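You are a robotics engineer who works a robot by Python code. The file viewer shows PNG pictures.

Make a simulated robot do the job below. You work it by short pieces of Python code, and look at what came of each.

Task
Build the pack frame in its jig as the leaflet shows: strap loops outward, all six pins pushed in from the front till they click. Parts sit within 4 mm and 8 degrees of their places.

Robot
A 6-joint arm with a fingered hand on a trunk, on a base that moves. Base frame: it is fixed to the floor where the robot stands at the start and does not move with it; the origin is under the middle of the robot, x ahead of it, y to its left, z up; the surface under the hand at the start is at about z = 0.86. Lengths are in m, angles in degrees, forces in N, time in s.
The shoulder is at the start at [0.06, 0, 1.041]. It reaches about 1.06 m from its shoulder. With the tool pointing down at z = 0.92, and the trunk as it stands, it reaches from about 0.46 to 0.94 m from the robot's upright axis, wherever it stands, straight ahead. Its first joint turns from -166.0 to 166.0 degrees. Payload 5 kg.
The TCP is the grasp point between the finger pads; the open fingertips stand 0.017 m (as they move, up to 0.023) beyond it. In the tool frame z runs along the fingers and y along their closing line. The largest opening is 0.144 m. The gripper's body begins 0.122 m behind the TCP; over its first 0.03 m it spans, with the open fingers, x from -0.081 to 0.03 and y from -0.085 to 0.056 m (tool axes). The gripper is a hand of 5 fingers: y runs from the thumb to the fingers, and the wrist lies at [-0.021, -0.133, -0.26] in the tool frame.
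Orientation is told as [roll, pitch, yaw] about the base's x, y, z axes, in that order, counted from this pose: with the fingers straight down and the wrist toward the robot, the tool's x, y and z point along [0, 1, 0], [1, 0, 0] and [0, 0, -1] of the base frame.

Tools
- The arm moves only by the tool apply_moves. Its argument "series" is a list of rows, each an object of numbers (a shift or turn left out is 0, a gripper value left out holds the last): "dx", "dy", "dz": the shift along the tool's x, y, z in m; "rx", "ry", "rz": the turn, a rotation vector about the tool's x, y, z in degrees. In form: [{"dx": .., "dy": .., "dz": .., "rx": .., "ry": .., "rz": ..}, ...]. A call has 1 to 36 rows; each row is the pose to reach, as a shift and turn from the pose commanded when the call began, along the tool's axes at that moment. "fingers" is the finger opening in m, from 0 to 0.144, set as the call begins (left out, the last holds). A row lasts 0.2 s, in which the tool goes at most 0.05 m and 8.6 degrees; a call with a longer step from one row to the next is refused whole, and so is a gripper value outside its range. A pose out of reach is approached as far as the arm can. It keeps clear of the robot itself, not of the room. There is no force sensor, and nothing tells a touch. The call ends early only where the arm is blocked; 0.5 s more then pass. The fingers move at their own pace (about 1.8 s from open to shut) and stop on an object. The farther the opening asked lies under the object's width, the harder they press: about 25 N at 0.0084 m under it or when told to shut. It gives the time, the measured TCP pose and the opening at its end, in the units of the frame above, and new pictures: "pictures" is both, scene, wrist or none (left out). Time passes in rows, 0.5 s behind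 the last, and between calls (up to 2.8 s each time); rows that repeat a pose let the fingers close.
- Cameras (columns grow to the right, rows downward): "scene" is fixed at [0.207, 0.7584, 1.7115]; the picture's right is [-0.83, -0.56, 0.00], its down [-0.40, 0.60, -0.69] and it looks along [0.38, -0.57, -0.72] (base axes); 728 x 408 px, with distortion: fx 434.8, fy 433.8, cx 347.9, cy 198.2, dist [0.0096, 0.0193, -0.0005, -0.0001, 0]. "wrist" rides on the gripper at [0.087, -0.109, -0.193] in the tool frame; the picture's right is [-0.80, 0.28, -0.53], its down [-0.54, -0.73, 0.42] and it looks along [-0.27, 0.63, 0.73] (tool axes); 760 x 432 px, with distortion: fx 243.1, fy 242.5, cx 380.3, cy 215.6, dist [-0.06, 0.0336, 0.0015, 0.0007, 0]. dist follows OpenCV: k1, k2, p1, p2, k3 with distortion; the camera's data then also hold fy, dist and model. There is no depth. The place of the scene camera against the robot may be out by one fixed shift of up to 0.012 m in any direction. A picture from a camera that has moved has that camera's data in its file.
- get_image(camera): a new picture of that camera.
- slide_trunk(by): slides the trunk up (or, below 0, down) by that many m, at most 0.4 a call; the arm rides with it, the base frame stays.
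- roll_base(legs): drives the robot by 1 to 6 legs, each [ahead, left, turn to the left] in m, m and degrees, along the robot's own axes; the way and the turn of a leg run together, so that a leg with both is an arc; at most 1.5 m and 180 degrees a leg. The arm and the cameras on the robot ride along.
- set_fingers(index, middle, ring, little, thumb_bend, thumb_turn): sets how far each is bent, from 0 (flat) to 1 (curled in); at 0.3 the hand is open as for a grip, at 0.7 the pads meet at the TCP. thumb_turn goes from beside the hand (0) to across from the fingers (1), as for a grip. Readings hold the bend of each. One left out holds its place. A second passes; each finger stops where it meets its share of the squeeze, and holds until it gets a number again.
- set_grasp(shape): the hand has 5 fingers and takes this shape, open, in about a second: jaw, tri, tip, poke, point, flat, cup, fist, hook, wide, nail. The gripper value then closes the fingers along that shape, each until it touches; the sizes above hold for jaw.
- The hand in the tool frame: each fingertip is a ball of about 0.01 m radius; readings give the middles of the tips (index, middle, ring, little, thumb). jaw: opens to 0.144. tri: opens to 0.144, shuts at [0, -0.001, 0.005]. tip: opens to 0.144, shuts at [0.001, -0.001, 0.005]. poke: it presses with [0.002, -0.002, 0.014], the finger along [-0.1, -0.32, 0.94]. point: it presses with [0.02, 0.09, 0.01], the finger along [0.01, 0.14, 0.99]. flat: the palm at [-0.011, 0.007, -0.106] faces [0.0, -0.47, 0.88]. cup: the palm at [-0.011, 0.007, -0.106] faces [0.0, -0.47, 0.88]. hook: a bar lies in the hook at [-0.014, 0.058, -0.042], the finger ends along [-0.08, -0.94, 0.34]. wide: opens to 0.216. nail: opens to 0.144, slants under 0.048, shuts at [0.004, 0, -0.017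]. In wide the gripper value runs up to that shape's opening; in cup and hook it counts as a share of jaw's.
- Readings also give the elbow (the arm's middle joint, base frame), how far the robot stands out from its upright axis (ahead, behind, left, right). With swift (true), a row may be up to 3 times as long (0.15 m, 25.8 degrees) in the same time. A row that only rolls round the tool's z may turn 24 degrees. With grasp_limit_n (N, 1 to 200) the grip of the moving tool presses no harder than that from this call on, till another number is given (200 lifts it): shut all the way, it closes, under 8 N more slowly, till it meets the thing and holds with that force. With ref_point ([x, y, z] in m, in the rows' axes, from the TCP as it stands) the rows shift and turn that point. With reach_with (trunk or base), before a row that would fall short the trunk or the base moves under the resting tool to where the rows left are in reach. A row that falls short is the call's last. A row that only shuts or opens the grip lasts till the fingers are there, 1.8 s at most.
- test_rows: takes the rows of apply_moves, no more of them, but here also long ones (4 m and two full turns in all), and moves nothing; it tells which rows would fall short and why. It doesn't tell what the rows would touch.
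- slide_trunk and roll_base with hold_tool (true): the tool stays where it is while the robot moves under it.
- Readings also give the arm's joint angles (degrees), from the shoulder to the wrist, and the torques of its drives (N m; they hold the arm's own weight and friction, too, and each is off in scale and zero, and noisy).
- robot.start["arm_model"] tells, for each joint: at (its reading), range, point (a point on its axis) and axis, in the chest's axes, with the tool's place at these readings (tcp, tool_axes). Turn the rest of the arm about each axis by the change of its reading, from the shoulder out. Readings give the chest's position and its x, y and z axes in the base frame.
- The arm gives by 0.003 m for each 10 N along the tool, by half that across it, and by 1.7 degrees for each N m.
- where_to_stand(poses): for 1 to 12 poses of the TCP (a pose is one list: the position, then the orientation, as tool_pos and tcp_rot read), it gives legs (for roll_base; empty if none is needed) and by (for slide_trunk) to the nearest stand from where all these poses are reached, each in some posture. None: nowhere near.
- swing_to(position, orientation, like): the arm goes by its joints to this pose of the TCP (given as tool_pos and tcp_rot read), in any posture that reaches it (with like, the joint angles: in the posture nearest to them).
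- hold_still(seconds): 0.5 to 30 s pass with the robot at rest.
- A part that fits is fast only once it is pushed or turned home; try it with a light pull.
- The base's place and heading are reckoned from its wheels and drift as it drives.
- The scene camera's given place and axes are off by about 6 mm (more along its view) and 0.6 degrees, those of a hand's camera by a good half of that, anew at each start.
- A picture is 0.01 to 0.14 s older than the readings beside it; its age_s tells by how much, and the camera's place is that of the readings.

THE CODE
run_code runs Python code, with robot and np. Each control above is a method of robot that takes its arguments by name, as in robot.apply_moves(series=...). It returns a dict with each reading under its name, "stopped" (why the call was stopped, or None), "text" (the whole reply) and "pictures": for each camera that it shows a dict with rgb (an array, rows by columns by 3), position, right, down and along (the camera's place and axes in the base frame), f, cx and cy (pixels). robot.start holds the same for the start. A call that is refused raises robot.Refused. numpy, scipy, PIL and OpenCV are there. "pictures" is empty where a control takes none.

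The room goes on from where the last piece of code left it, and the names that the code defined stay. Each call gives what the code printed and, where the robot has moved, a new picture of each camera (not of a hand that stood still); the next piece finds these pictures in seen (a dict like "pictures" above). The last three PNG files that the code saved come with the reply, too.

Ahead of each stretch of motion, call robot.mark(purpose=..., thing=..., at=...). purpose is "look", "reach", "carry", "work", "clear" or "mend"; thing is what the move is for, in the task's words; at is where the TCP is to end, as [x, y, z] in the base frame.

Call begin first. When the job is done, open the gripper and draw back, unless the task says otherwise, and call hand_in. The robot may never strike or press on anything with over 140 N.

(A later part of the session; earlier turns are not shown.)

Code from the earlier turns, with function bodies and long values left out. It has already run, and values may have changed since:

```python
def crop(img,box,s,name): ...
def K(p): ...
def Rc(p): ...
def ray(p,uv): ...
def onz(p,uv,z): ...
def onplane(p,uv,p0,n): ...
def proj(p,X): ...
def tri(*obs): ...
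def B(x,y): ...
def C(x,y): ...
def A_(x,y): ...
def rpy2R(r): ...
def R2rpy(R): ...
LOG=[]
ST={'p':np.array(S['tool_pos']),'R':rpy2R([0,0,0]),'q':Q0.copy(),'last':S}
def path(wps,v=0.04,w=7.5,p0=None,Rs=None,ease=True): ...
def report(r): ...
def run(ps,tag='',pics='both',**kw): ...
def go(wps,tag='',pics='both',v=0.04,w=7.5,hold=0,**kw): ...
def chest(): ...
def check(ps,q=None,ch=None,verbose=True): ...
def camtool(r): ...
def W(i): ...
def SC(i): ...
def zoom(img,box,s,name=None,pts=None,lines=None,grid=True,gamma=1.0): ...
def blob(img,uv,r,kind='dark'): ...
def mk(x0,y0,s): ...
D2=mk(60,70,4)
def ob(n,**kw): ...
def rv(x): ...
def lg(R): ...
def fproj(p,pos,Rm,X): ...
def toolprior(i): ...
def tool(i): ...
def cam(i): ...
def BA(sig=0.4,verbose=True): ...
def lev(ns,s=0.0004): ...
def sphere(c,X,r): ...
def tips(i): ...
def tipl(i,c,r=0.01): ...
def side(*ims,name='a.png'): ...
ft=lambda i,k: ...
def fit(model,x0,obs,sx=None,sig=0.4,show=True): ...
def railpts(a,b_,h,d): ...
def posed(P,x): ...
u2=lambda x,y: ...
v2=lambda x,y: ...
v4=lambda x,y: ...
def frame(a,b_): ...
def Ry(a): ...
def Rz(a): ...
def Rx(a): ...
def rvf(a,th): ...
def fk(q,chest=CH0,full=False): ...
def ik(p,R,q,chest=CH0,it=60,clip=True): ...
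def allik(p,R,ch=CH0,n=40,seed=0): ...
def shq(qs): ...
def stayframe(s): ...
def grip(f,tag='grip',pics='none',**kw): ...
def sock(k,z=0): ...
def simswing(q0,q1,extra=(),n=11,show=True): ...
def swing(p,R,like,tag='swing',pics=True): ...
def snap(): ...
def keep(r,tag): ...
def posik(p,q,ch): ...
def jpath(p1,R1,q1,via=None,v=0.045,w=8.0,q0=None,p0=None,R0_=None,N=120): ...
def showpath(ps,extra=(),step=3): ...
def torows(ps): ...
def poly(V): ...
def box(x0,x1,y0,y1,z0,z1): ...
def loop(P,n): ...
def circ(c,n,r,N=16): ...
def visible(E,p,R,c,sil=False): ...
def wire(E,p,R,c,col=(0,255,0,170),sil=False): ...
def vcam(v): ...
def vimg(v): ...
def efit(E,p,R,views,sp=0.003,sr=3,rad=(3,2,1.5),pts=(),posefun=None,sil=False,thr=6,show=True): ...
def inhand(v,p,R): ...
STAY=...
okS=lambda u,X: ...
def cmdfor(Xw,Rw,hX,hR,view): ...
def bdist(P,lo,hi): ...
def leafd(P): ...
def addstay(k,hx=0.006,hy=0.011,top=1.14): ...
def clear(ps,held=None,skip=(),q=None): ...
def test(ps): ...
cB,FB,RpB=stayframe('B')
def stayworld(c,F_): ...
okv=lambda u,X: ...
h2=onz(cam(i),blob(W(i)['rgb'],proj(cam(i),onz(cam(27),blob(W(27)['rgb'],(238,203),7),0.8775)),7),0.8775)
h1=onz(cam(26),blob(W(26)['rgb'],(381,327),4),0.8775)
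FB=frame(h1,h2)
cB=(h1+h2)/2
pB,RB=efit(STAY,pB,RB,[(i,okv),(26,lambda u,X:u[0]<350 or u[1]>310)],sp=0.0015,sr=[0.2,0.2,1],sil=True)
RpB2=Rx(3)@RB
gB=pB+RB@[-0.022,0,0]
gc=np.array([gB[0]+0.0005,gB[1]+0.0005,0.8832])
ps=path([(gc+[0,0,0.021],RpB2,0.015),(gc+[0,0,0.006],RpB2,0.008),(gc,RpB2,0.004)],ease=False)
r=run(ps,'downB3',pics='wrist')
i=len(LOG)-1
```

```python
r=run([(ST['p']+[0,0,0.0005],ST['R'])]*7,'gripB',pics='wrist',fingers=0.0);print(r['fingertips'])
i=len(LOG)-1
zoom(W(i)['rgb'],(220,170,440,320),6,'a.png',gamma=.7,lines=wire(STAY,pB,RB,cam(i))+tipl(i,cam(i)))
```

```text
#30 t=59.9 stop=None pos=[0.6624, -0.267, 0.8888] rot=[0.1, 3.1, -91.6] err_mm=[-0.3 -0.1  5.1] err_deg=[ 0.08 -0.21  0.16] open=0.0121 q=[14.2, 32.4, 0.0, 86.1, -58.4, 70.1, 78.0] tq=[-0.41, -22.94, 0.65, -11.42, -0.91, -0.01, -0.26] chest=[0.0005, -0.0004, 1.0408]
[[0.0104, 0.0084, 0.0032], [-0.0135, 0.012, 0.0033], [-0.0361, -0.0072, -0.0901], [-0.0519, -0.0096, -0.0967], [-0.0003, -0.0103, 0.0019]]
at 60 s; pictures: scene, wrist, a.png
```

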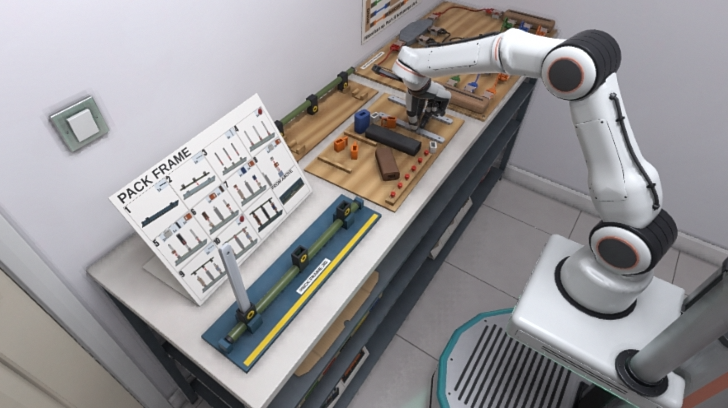

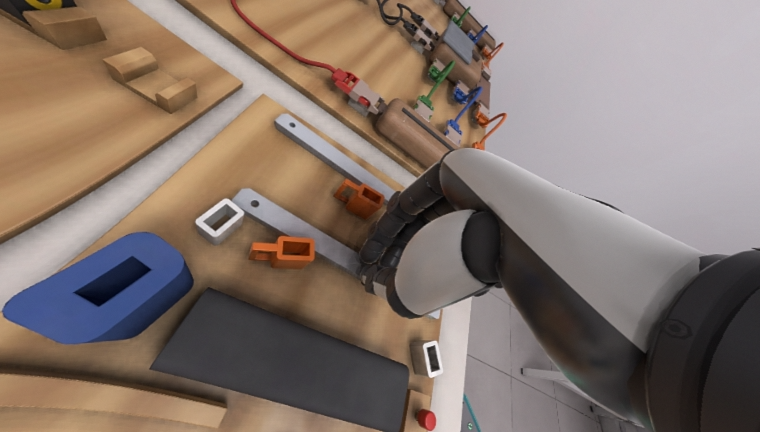

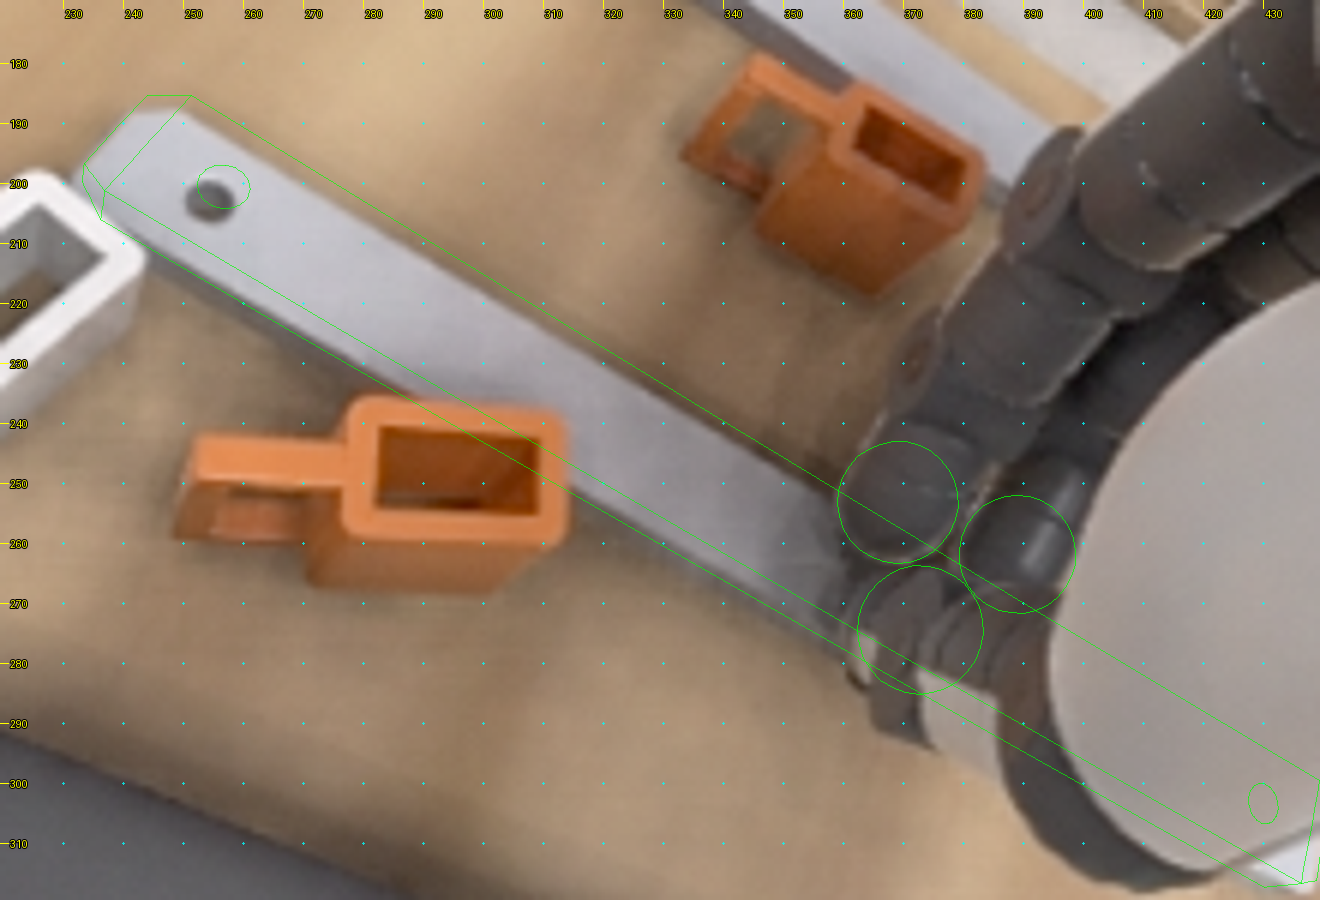

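```python
r=run([(ST['p']+[0,0,z],ST['R']) for z in(0.003,0.006,0.009,0.012)],'tryB',pics='wrist');print(r['fingertips'])
i=len(LOG)-1
zoom(W(i)['rgb'],(220,170,440,320),6,'a.png',gamma=.7,lines=wire(STAY,pB,RB,cam(i))+tipl(i,cam(i)))
```

```text
#31 t=61.2 stop=None pos=[0.6621, -0.2667, 0.897] rot=[-0.2, 3.2, -91.8] err_mm=[-0.6  0.2  1.3] err_deg=[ 0.19  0.08 -0.03] open=0.0098 q=[14.2, 32.0, 0.0, 85.6, -58.4, 71.3, 76.8] tq=[-0.29, -30.39, 0.45, -14.95, -1.91, -0.53, -0.02] chest=[0.0009, -0.0006, 1.0407]
[[0.0101, 0.0093, 0.0029], [-0.0129, 0.013, 0.0049], [-0.0351, -0.006, -0.092], [-0.0527, -0.0075, -0.0989], [0.0002, -0.009, 0.0013]]
at 61 s; pictures: scene, wrist, a.png
```

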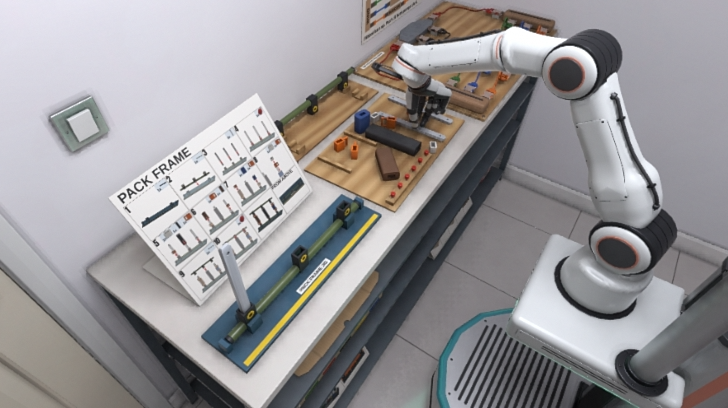

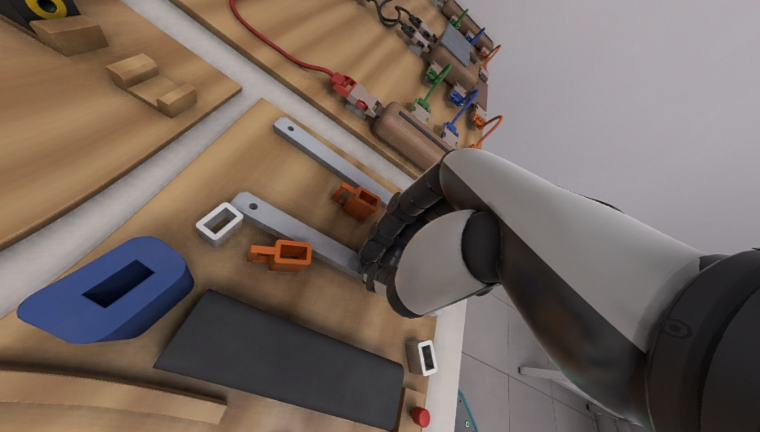

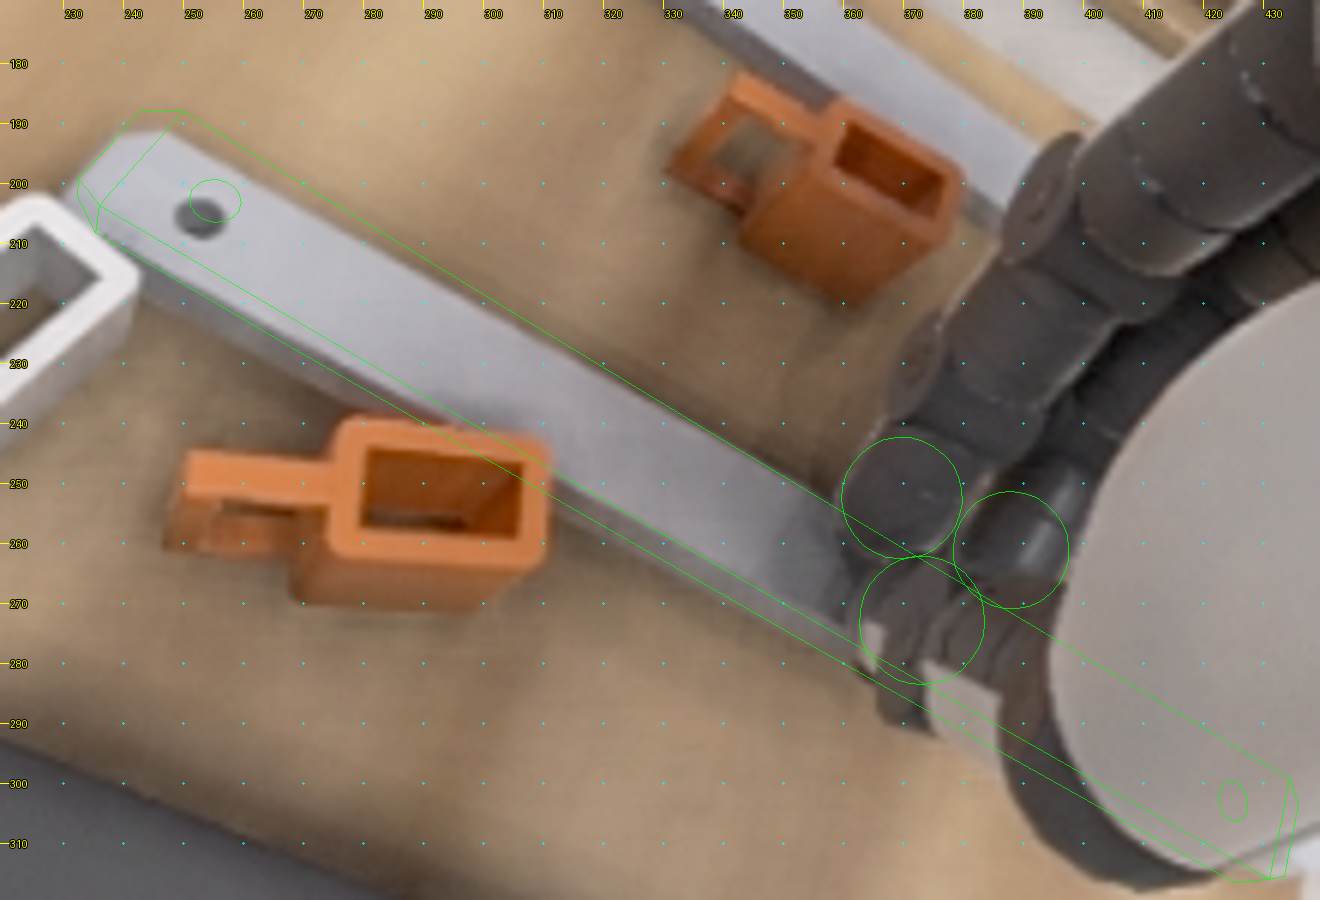

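```python
go([(ST['p']+[0,0,-0.008],None,0.004)],'setB',pics='none')
grip(0.036)
go([(ST['p']+[0.02,0,0.05],RB,0.025)],'upB',pics='none')
r=keep(robot.set_grasp(shape='nail'),'nail');print(r['fingertips'],r['bend'])
r=run([(ST['p']+[0,0,-0.002*k],ST['R']) for k in range(1,8)],'nailopen',fingers=0.032);print(r['fingertips'],r['bend'])
i=len(LOG)-1
pB,RB=efit(STAY,pB+[0,0.002,0],RB,[(i,okv)],sp=[0.002,0.003,0.0005],sr=[0.2,0.2,1.5],sil=True,rad=(6,3,2,1.5));print(pB,R2rpy(RB))
zoom(W(i)['rgb'],(220,170,460,350),6,'a.png',gamma=.7,lines=wire(STAY,pB,RB,cam(i))+tipl(i,cam(i)))
zoom(SC(i)['rgb'],(375,60,465,150),10,'b.png',gamma=.7,lines=tipl(i,cam('S')))
```

```text
#32 t=62.2 stop=None pos=[0.6627, -0.2677, 0.8903] rot=[0.0, 3.1, -91.8] err_mm=[ 0.  -0.8  2.6] err_deg=[ 0.08 -0.11 -0.04] open=0.0097 q=[14.2, 32.3, 0.0, 86.0, -58.4, 70.5, 77.7] tq=[1.47, -27.07, 0.56, -12.93, -1.81, -0.19, -0.14] chest=[0.0008, -0.0004, 1.0409]
#33 t=63.5 stop=None pos=[0.6614, -0.2679, 0.8891] rot=[-0.1, 3.1, -91.8] err_mm=[-1.3 -1.   1.4] err_deg=[ 0.09 -0.01 -0.03] open=0.035 q=[14.2, 32.4, 0.0, 86.2, -58.4, 70.3, 77.9] tq=[-0.31, -30.2, 0.53, -15.1, -1.94, -0.39, -0.08] chest=[0.0009, -0.0006, 1.0407]
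   tips [0.0125, 0.0273, 0.0054] [-0.0128, 0.0276, 0.0051] [0.0001, -0.029, 0.0054]
#34 t=64.9 stop=None pos=[0.6826, -0.2675, 0.9392] rot=[0.1, 0.0, -91.8] err_mm=[-0.1 -0.6  1.5] err_deg=[-0.02 -0.12 -0.03] open=0.035 q=[12.4, 32.6, 0.0, 79.4, -62.4, 78.3, 73.5] tq=[0.21, -29.97, 0.97, -15.04, -2.02, -0.8, 0.0] chest=[0.0009, -0.0005, 1.0408]
[[0.0018, 0.0791, 0.0056], [-0.0128, -0.0049, -0.0628], [-0.0346, -0.0106, -0.0793], [-0.0519, -0.0118, -0.0883], [0.0007, -0.0812, 0.0022]] [0.31, 0.91, 0.95, 0.96, 0.33, 0.99]
#36 t=67.8 stop=None pos=[0.6821, -0.2676, 0.9243] rot=[0.1, 0.0, -91.8] err_mm=[-0.6 -0.7  0.6] err_deg=[-0.02 -0.12 -0.03] open=0.0416 q=[12.5, 33.2, 0.0, 80.6, -62.3, 76.6, 75.3] tq=[0.14, -30.6, 0.99, -15.43, -2.14, -0.57, -0.14] chest=[0.001, -0.0005, 1.0408]
[[0.0032, 0.0256, -0.0161], [-0.0136, -0.0046, -0.0668], [-0.0346, -0.0106, -0.0793], [-0.0518, -0.0128, -0.0877], [0.0005, -0.0328, -0.0138]] [0.71, 0.93, 0.95, 0.97, 0.46, 1.0]
efit [(36, 53, 0.53)] d [ 0.2  1.2 -0. ] [ 0.   -0.01 -1.05] sd [0.32 0.38 0.49] [0.2  0.2  0.26] []
[ 0.6844 -0.2649  0.8713] [ -0.006    0.0155 -92.8134]
at 68 s; pictures: scene, wrist, a.png, b.png
```

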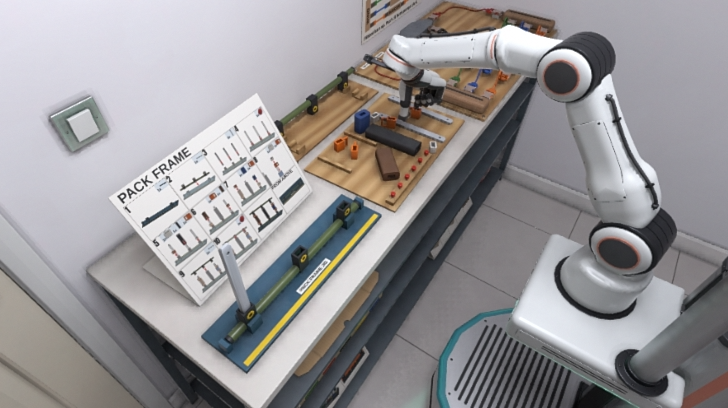

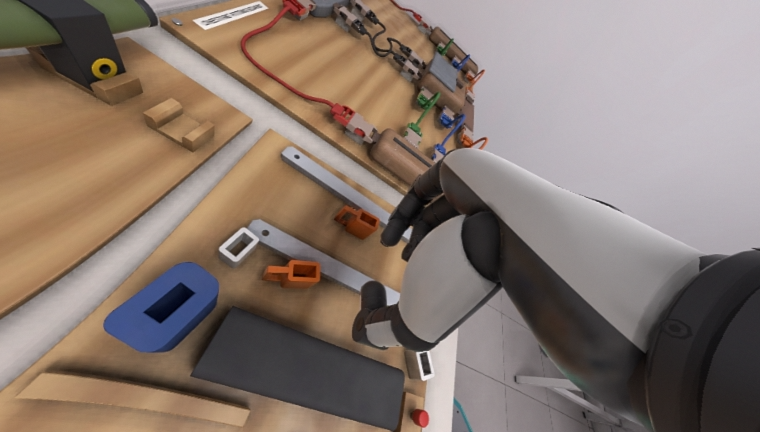

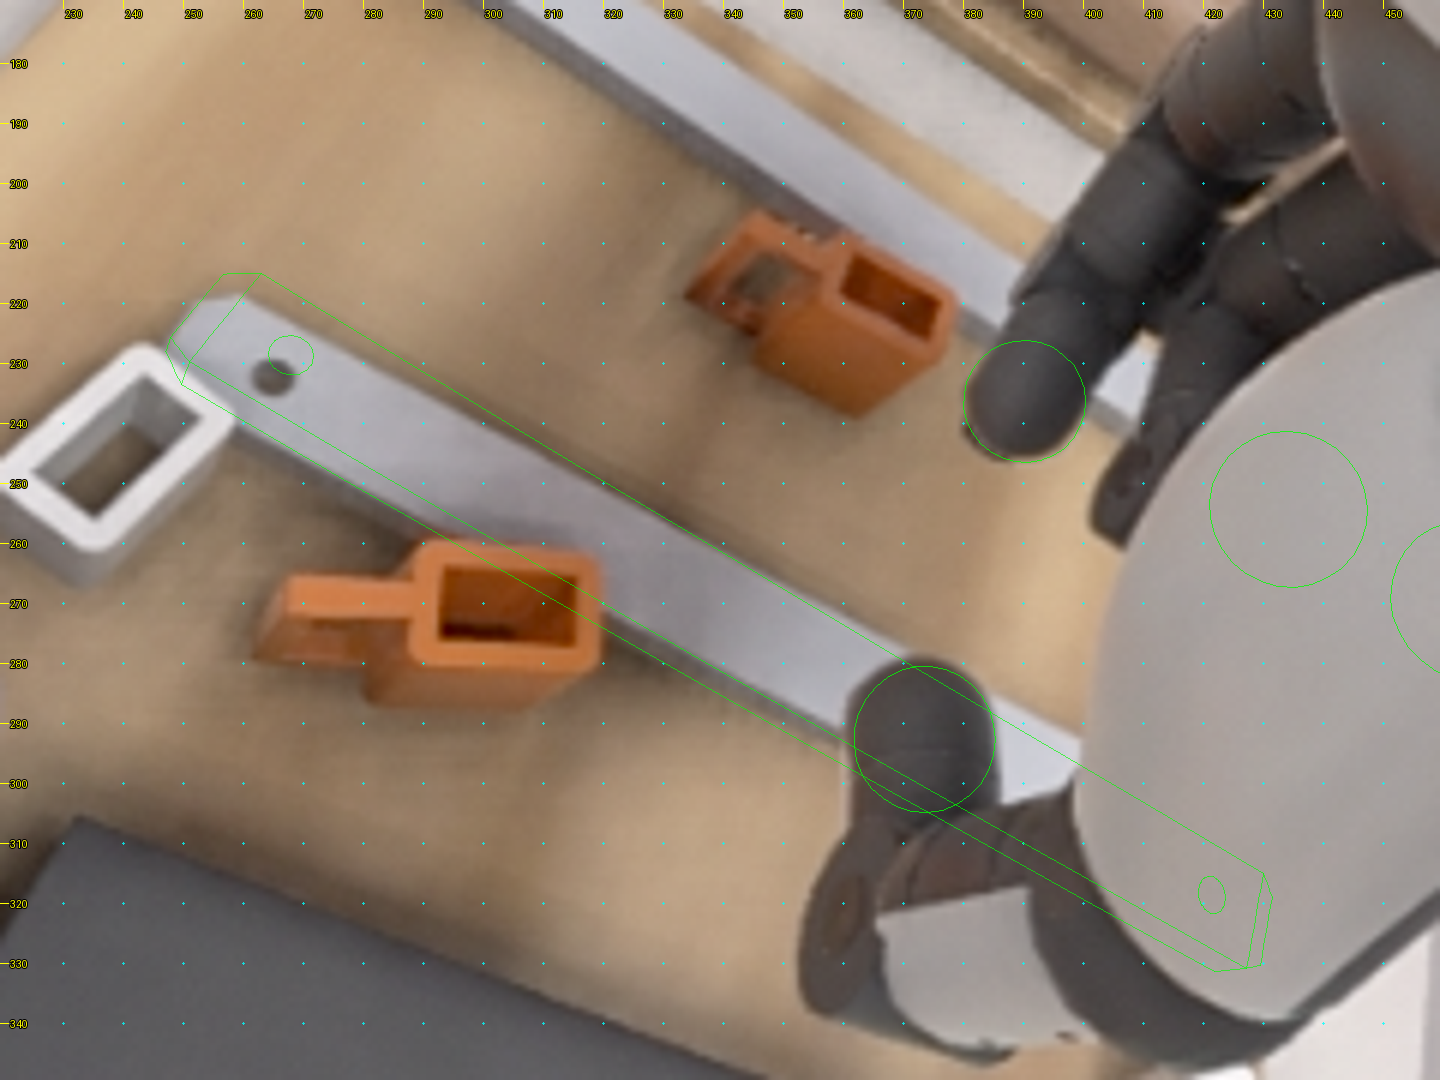

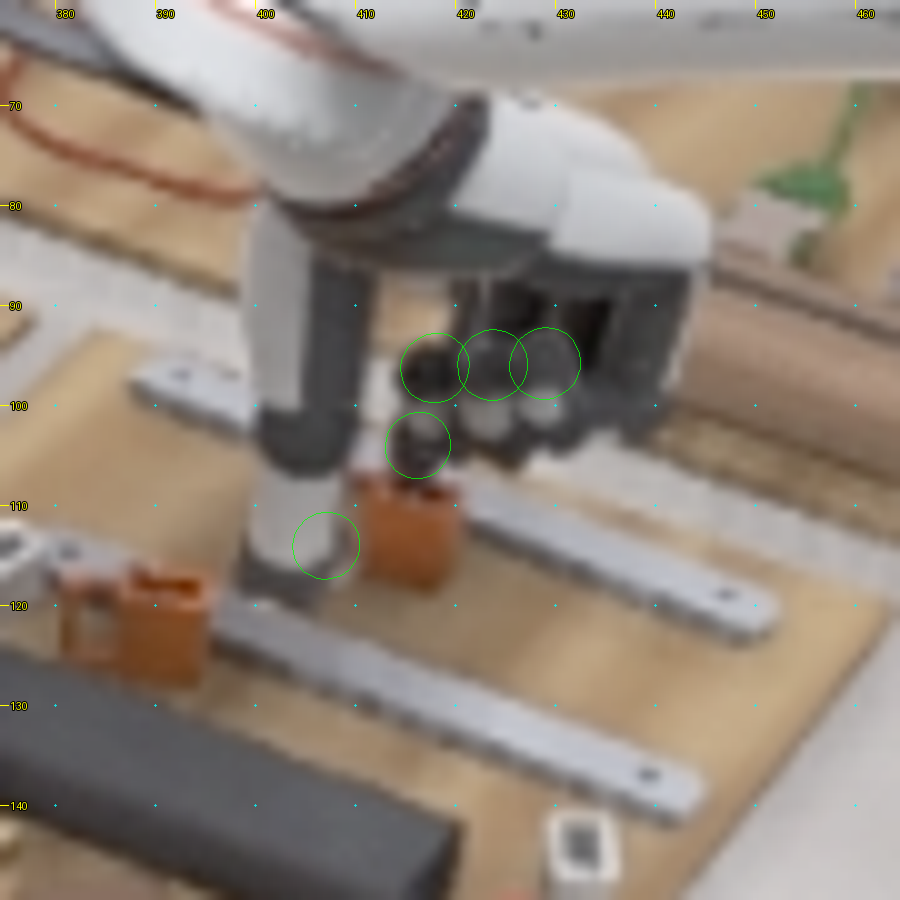

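```python
i=36
h2=onz(cam(i),blob(W(i)['rgb'],(265,232.5),5),0.8764);h1=onz(cam('S'),blob(SC(i)['rgb'],(439.3,137),2),0.8764);print(h1,h2,np.linalg.norm(h1-h2))
FB=frame(h1,h2);cB=(h1+h2)/2;pB,RB=stayworld(cB,FB)
pB,RB=efit(STAY,pB,RB,[(i,lambda u,X:u[0]<355 and not(285<u[0]<322 and X[1]<0) and u[0]>258)],sp=[0.001,0.001,0.0005],sr=[0.2,0.2,0.5],sil=True);print(pB,R2rpy(RB))
def rbox(a,b_,c,r,n=4):
    P=[[x,sy*(b_-r)+r*np.cos(t)*sy,sz*(c-r)+r*np.sin(t)*sz] for x in(-a,a) for sy in(1,-1) for sz in(1,-1) for t in np.linspace(0,np.pi/2,n)]
    return poly(P)
w2=W(2)['rgb']
for n,u in dict(nL=D2(688,1305),nR=D2(857,1362),fL=D2(975,762),fR=D2(1087,818)).items(): print(n,onz(cam(2),u,0.8885))
zoom(W(28)['rgb'],(80,270,420,432),4.4,'a.png',gamma=.6)
side(zoom(W(1)['rgb'],(195,205,365,335),6,gamma=.55),zoom(W(9)['rgb'],(505,340,590,432),6,gamma=.55),name='b.png')
c=cam(36);t,R=tool(36)
for u in[(366,322),(353,330),(372,343),(388,222),(402,255)]: print(u,R.T@(onplane(c,u,t,R[:,0])-t))
print(robot.get_image(camera='wrist')['pictures']['wrist']['rgb'].shape)
zoom(seen['wrist']['rgb'],(330,170,460,350),5,'c.png',gamma=.7,lines=tipl(i,cam(i)))
```

```text
[ 0.5819 -0.2692  0.8764] [ 0.7876 -0.2649  0.8764] 0.20572097082621943
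efit [(36, 66, 0.09)] d [-0.1  0.9 -0.1] [ 0.01 -0.04 -0.58] sd [0.29 0.28 0.48] [0.2  0.2  0.17] []
[ 0.6846 -0.2661  0.8713] [  0.0371   0.0066 -89.3607]
nL [ 0.608  -0.1481  0.8885]
nR [ 0.6083 -0.1966  0.8885]
fL [ 0.7762 -0.1435  0.8885]
fR [ 0.7785 -0.1907  0.8885]
(366, 322) [ 0.     -0.0581 -0.0161]
(353, 330) [-0.     -0.063   0.0028]
(372, 343) [ 0.     -0.0745 -0.035 ]
(388, 222) [-0.      0.0606  0.0089]
(402, 255) [-0.     -0.0045 -0.0427]
(432, 760, 3)
at 68 s; pictures: a.png, b.png, c.png
```

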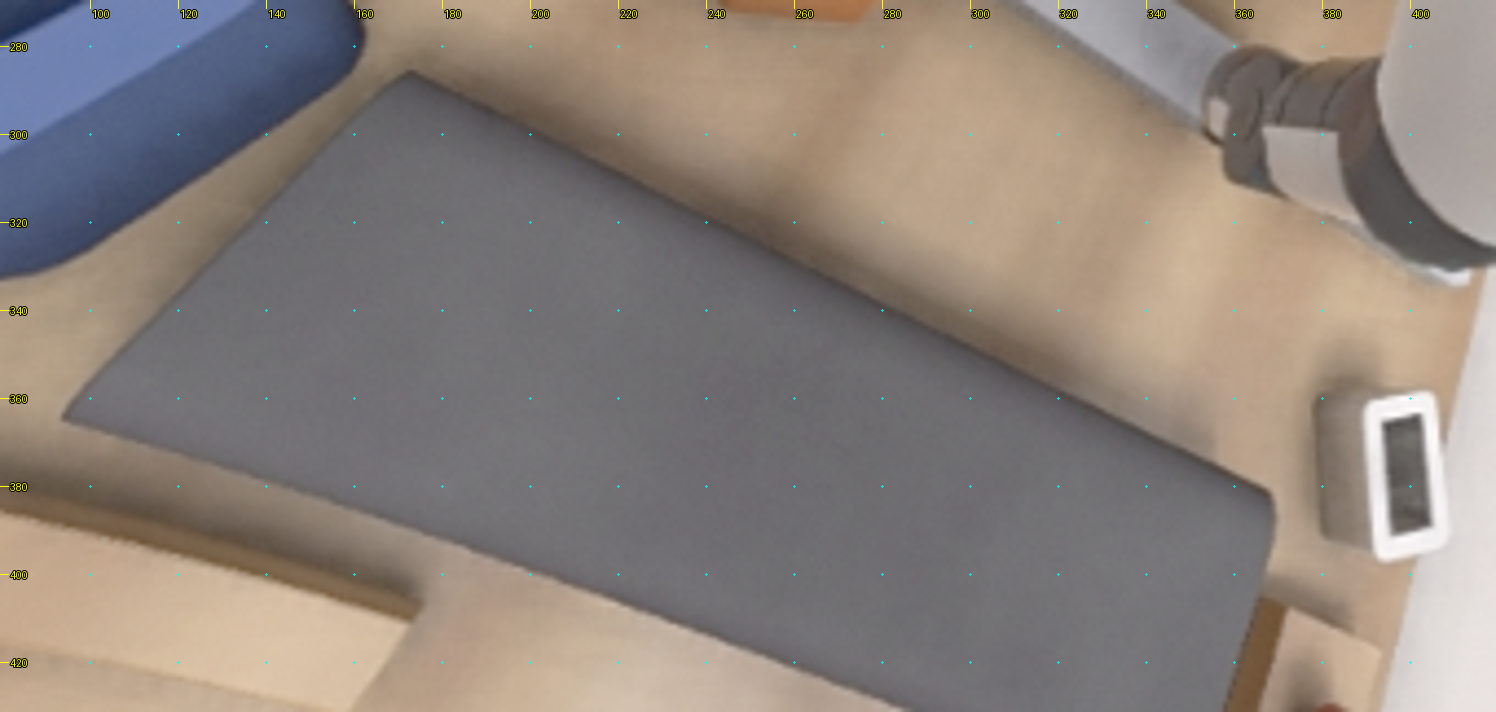

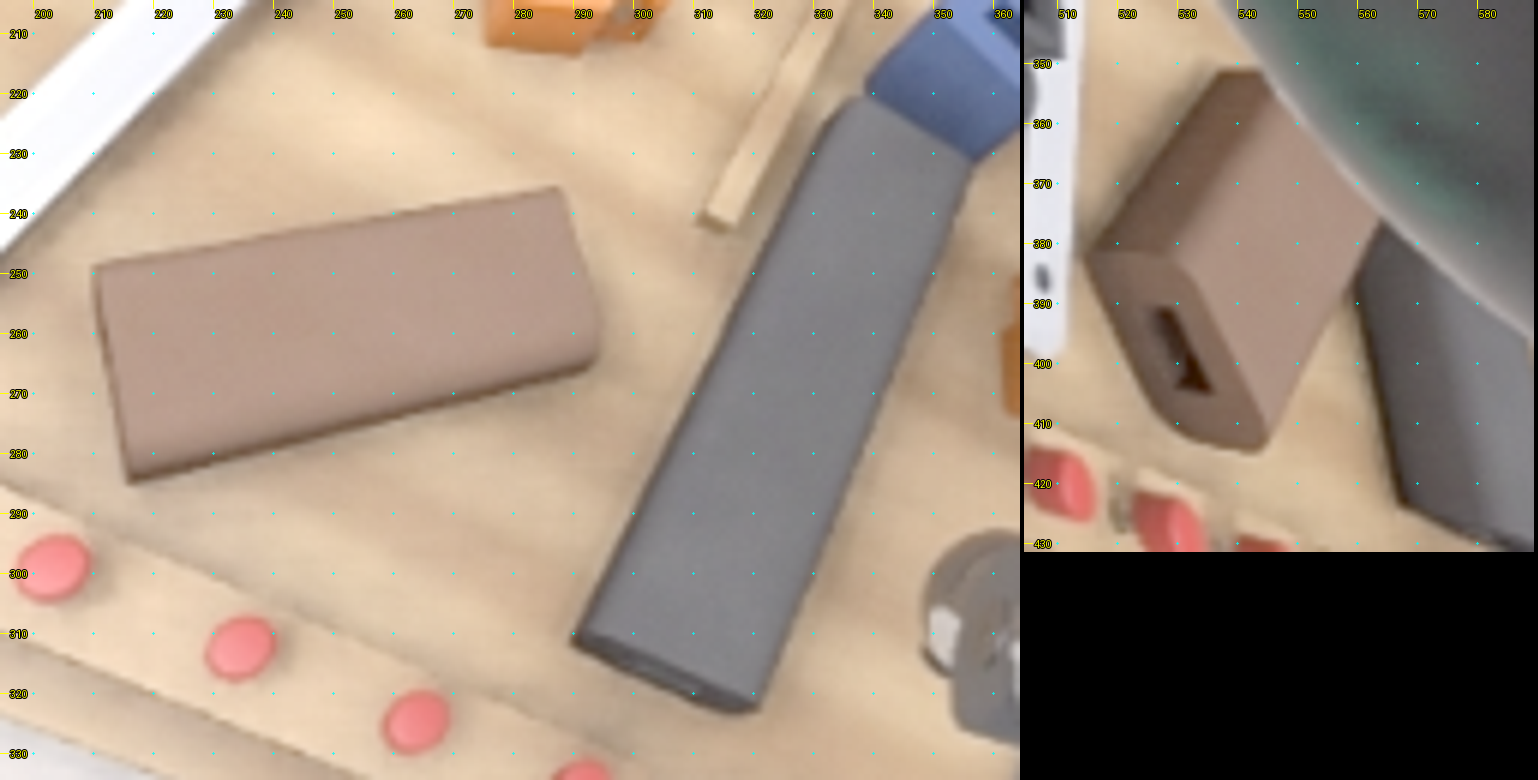

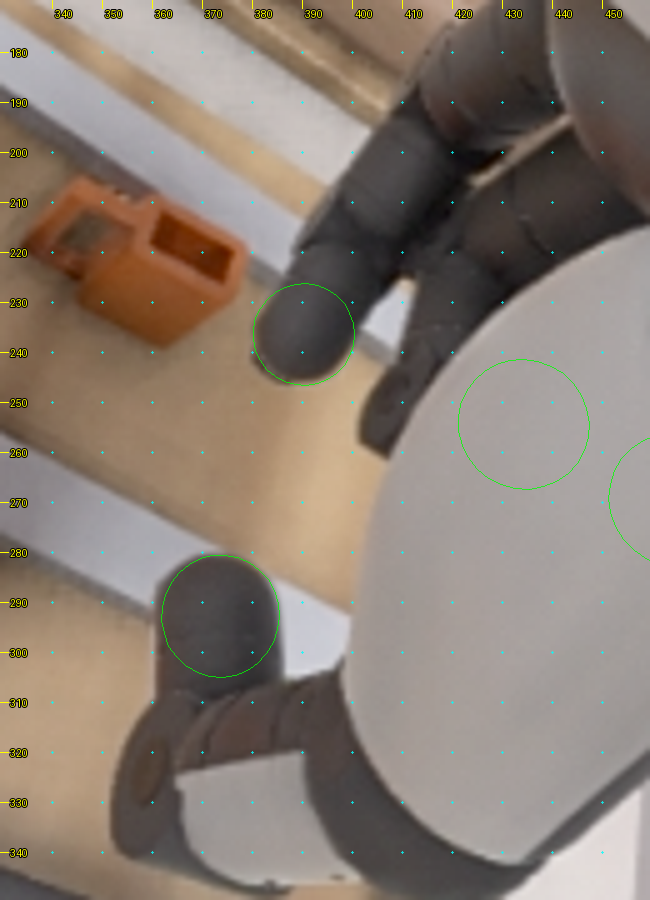

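```python
robot.mark(purpose='mend',thing='second stay',at=[0.667,-0.27,0.864])
gB=pB+RB@[-0.019,0.0037,0];gc=np.array([gB[0]+0.0005,gB[1]+0.0005,0.864])
ps=path([(gc+[0,0,0.045],RB,0.015),(gc+[0,0,0.008],RB,0.012),(gc,RB,0.004)],ease=False)
r=run(ps,'downB4',pics='wrist');print(r['fingertips'])
i=len(LOG)-1
zoom(W(i)['rgb'],(240,170,460,350),6,'a.png',gamma=.7,lines=wire(STAY,pB,RB,cam(i))+tipl(i,cam(i)))
```

```text
#37 t=69.7 stop=None pos=[0.6662, -0.2701, 0.8651] rot=[-0.1, 0.0, -89.3] err_mm=[ 0.  -0.6  1.1] err_deg=[-0.01  0.14  0.06] open=0.0307 q=[13.2, 34.0, 0.0, 88.4, -62.5, 66.7, 82.8] tq=[-0.08, -30.29, 1.09, -14.52, -1.92, -0.27, -0.05] chest=[0.001, -0.0005, 1.0408]
[[0.0032, 0.0256, -0.0161], [-0.0121, -0.0065, -0.0666], [-0.0348, -0.0102, -0.0787], [-0.0523, -0.0122, -0.0888], [0.0021, -0.0266, -0.0187]]
at 70 s; pictures: scene, wrist, a.png
```

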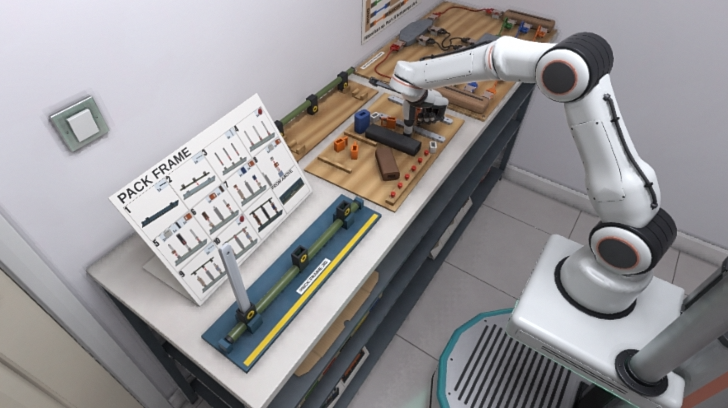

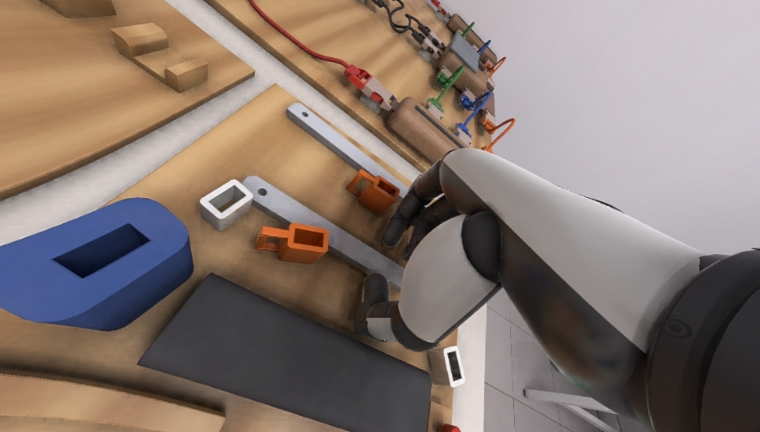

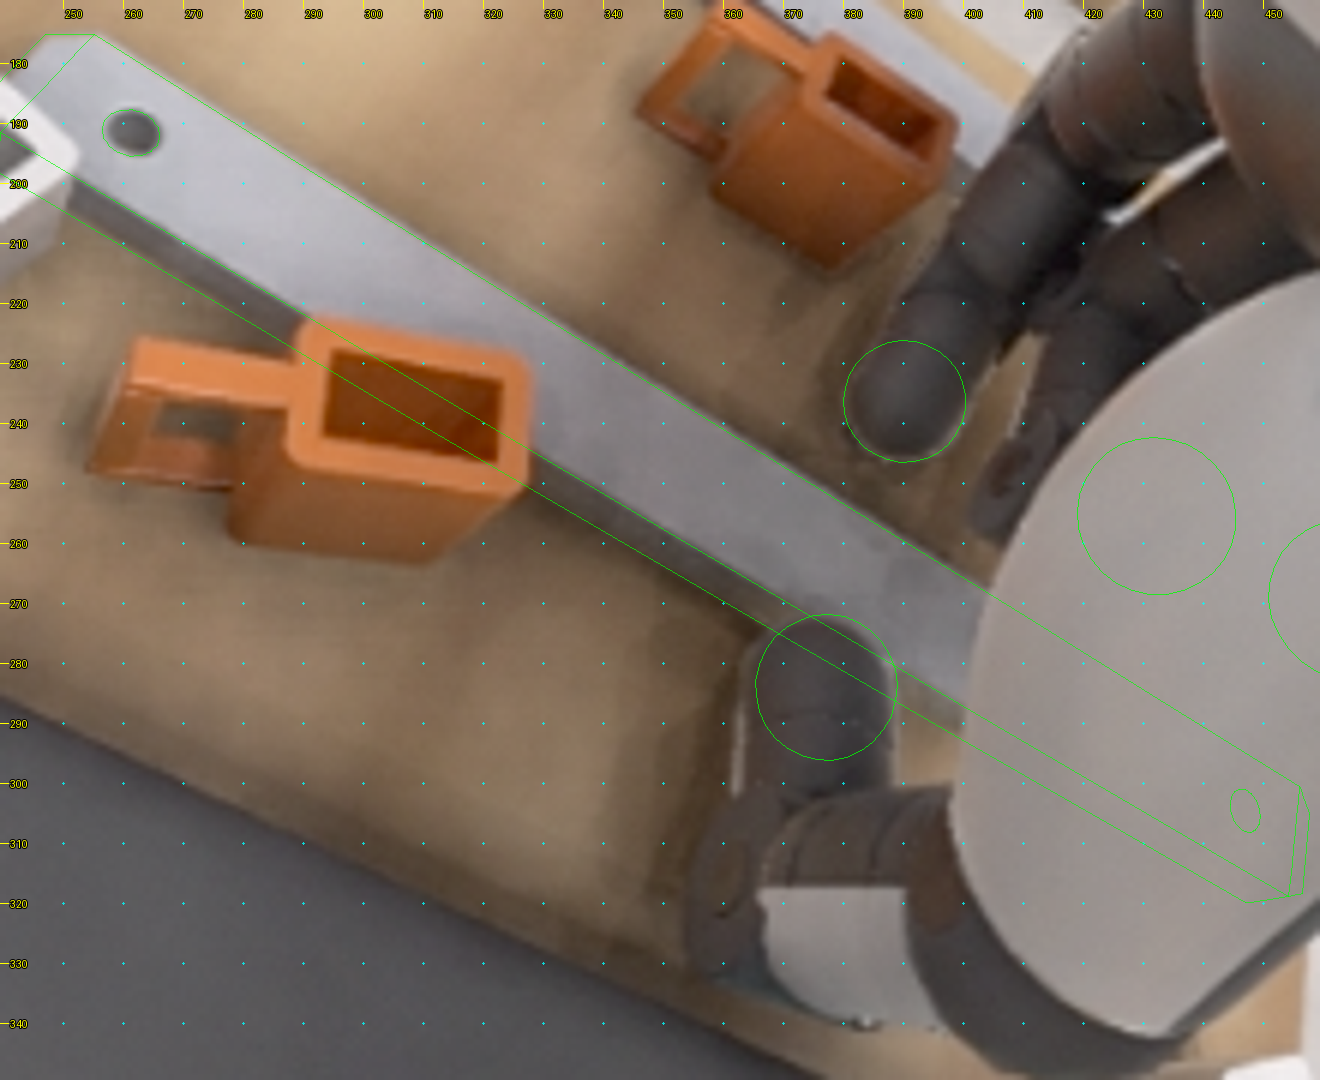

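```python
gc=gc+[0,0.0028,-0.004]
r=run(path([(gc,RB,0.002)],ease=False),'downB5',pics='none');print(r['fingertips'])
```

```text
#38 t=70.8 stop=None pos=[0.6642, -0.2683, 0.862] rot=[0.0, -0.1, -89.3] err_mm=[-2.  -1.6  2. ] err_deg=[-0.11  0.04  0.06] open=0.0322 q=[13.0, 34.0, 0.0, 88.8, -62.8, 66.3, 83.7] tq=[-1.26, -27.7, 0.82, -12.62, -1.33, -0.2, -0.12] chest=[0.0007, -0.0006, 1.0408]
[[0.0032, 0.0256, -0.0161], [-0.0121, -0.0065, -0.0666], [-0.0348, -0.0102, -0.0787], [-0.0523, -0.0122, -0.0888], [0.0016, -0.0279, -0.0184]]
at 71 s; pictures: scene, wrist
```

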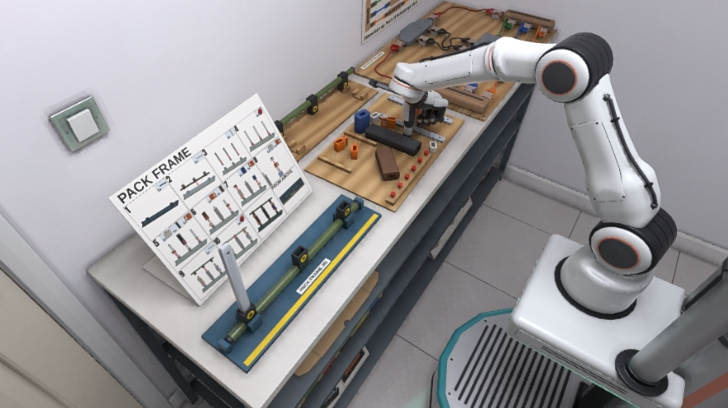

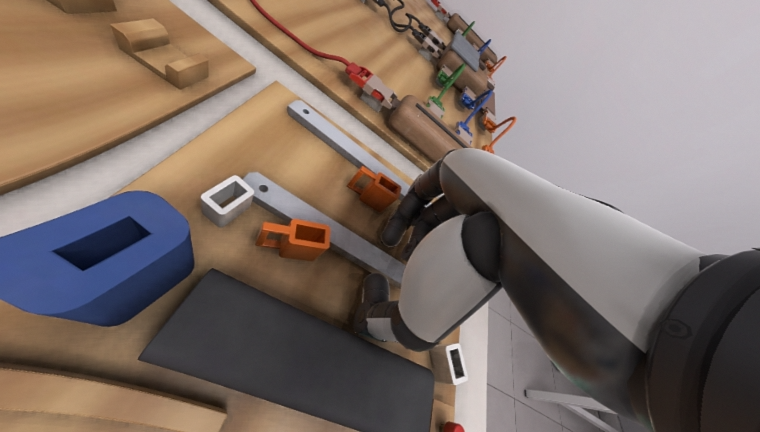

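```python
r=run([(ST['p']+[0,0,0.0005],ST['R'])]*8,'nailB',pics='wrist',fingers=0.0,grasp_limit_n=5);print(r['fingertips'])
i=len(LOG)-1
zoom(W(i)['rgb'],(240,170,460,350),6,'a.png',gamma=.7,lines=wire(STAY,pB,RB,cam(i))+tipl(i,cam(i)))
```

```text
#39 t=73.1 stop=None pos=[0.6644, -0.2664, 0.8621] rot=[-0.1, 0.0, -89.3] err_mm=[-1.8  0.3  1.6] err_deg=[-0.01  0.14  0.06] open=0.0153 q=[12.9, 34.0, 0.0, 88.7, -62.7, 66.4, 83.5] tq=[-0.87, -28.5, 0.45, -13.99, -1.58, -0.46, -0.12] chest=[0.0007, -0.0005, 1.0408]
[[0.0052, 0.0172, -0.0166], [-0.0115, -0.0044, -0.0807], [-0.036, -0.0085, -0.0908], [-0.0519, -0.008, -0.0983], [0.0031, -0.0197, -0.0179]]
at 73 s; pictures: scene, wrist, a.png
```

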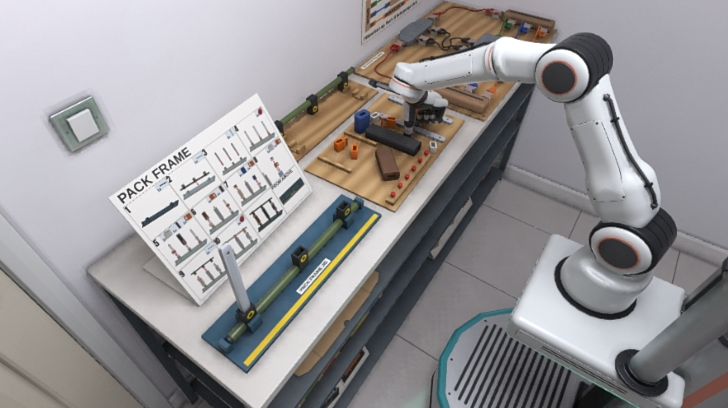

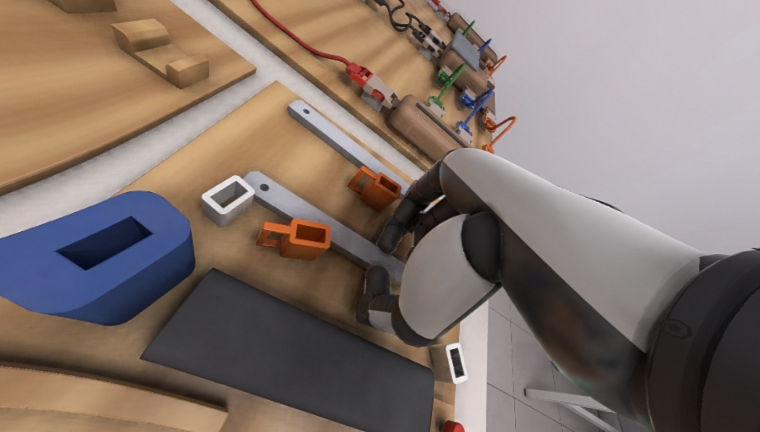

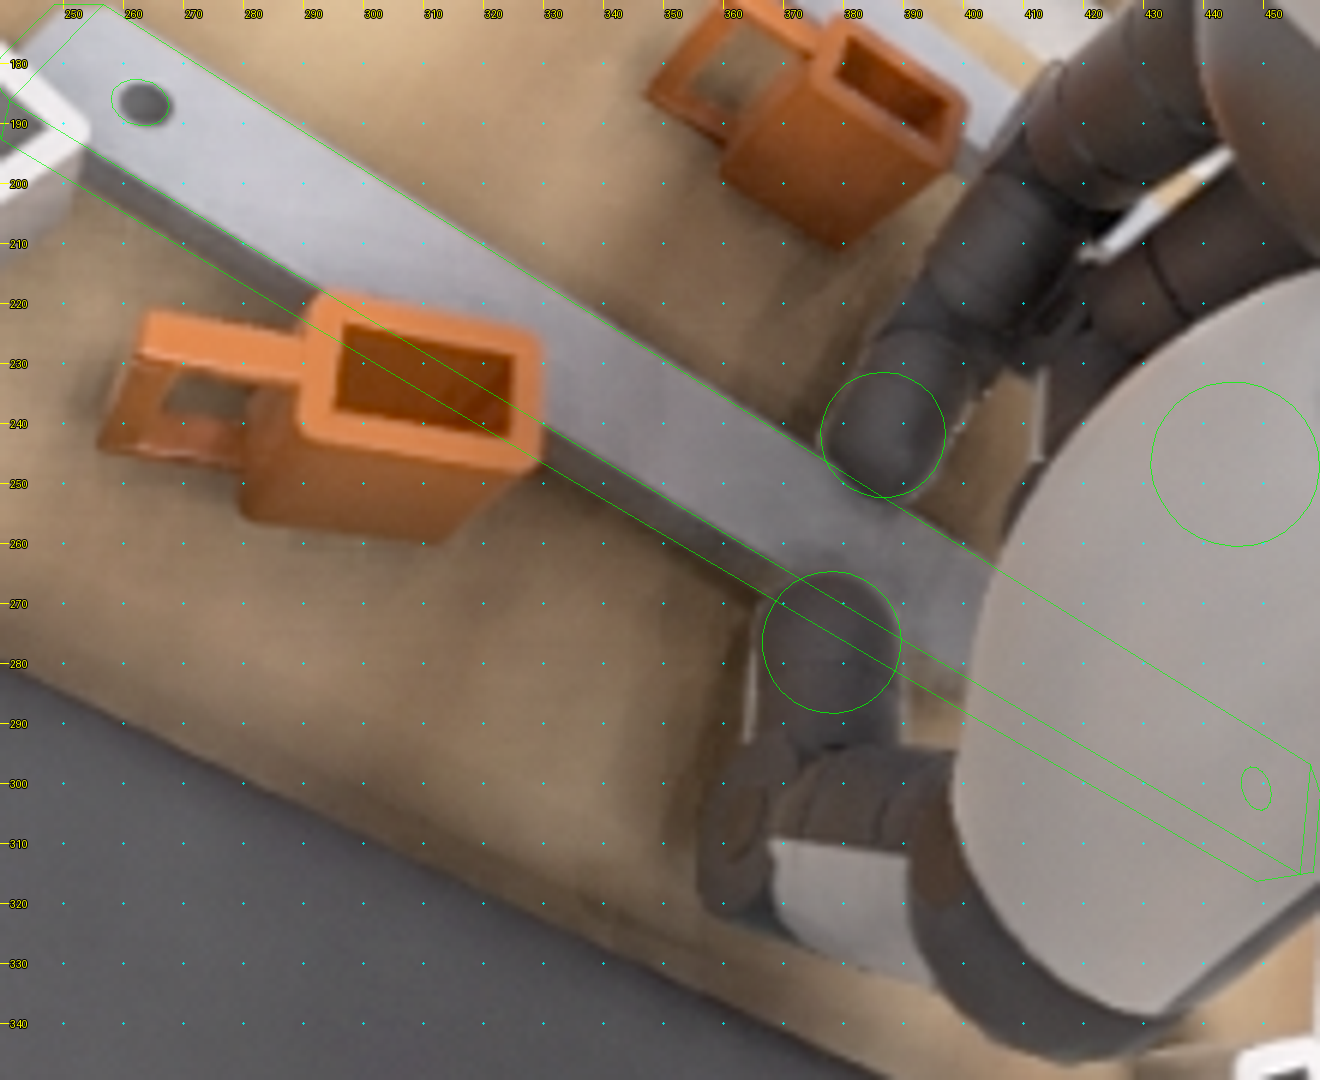

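```python
r=run([(ST['p']+[0,0,z],ST['R']) for z in(0,0,0,0.003,0.007,0.012,0.017)],'tryB2',pics='wrist',fingers=0.0,grasp_limit_n=15);print(r['fingertips'])
i=len(LOG)-1
t39,R39=tool(39);hp0,hR0=R39.T@(pB-t39),R39.T@RB;print(hp0)
zoom(W(i)['rgb'],(220,150,460,350),6,'a.png',gamma=.7,lines=wire(STAY,*inhand(i,hp0,hR0),cam(i))+tipl(i,cam(i)))
```

```text
#40 t=75.0 stop=None pos=[0.6656, -0.2669, 0.8767] rot=[-0.1, 0.0, -89.3] err_mm=[-0.6 -0.2 -0.8] err_deg=[-0.01  0.14  0.06] open=0.0135 q=[13.0, 33.0, 0.0, 87.9, -62.3, 68.1, 81.4] tq=[-0.58, -30.46, 0.85, -14.39, -2.04, -0.32, -0.06] chest=[0.001, -0.0006, 1.0407]
[[0.0041, 0.0164, -0.0157], [-0.0121, -0.0027, -0.0829], [-0.0361, -0.0066, -0.0926], [-0.0527, -0.0077, -0.1], [0.0031, -0.0197, -0.0179]]
[ 0.0195 -0.0014 -0.0093]
at 75 s; pictures: scene, wrist, a.png
```

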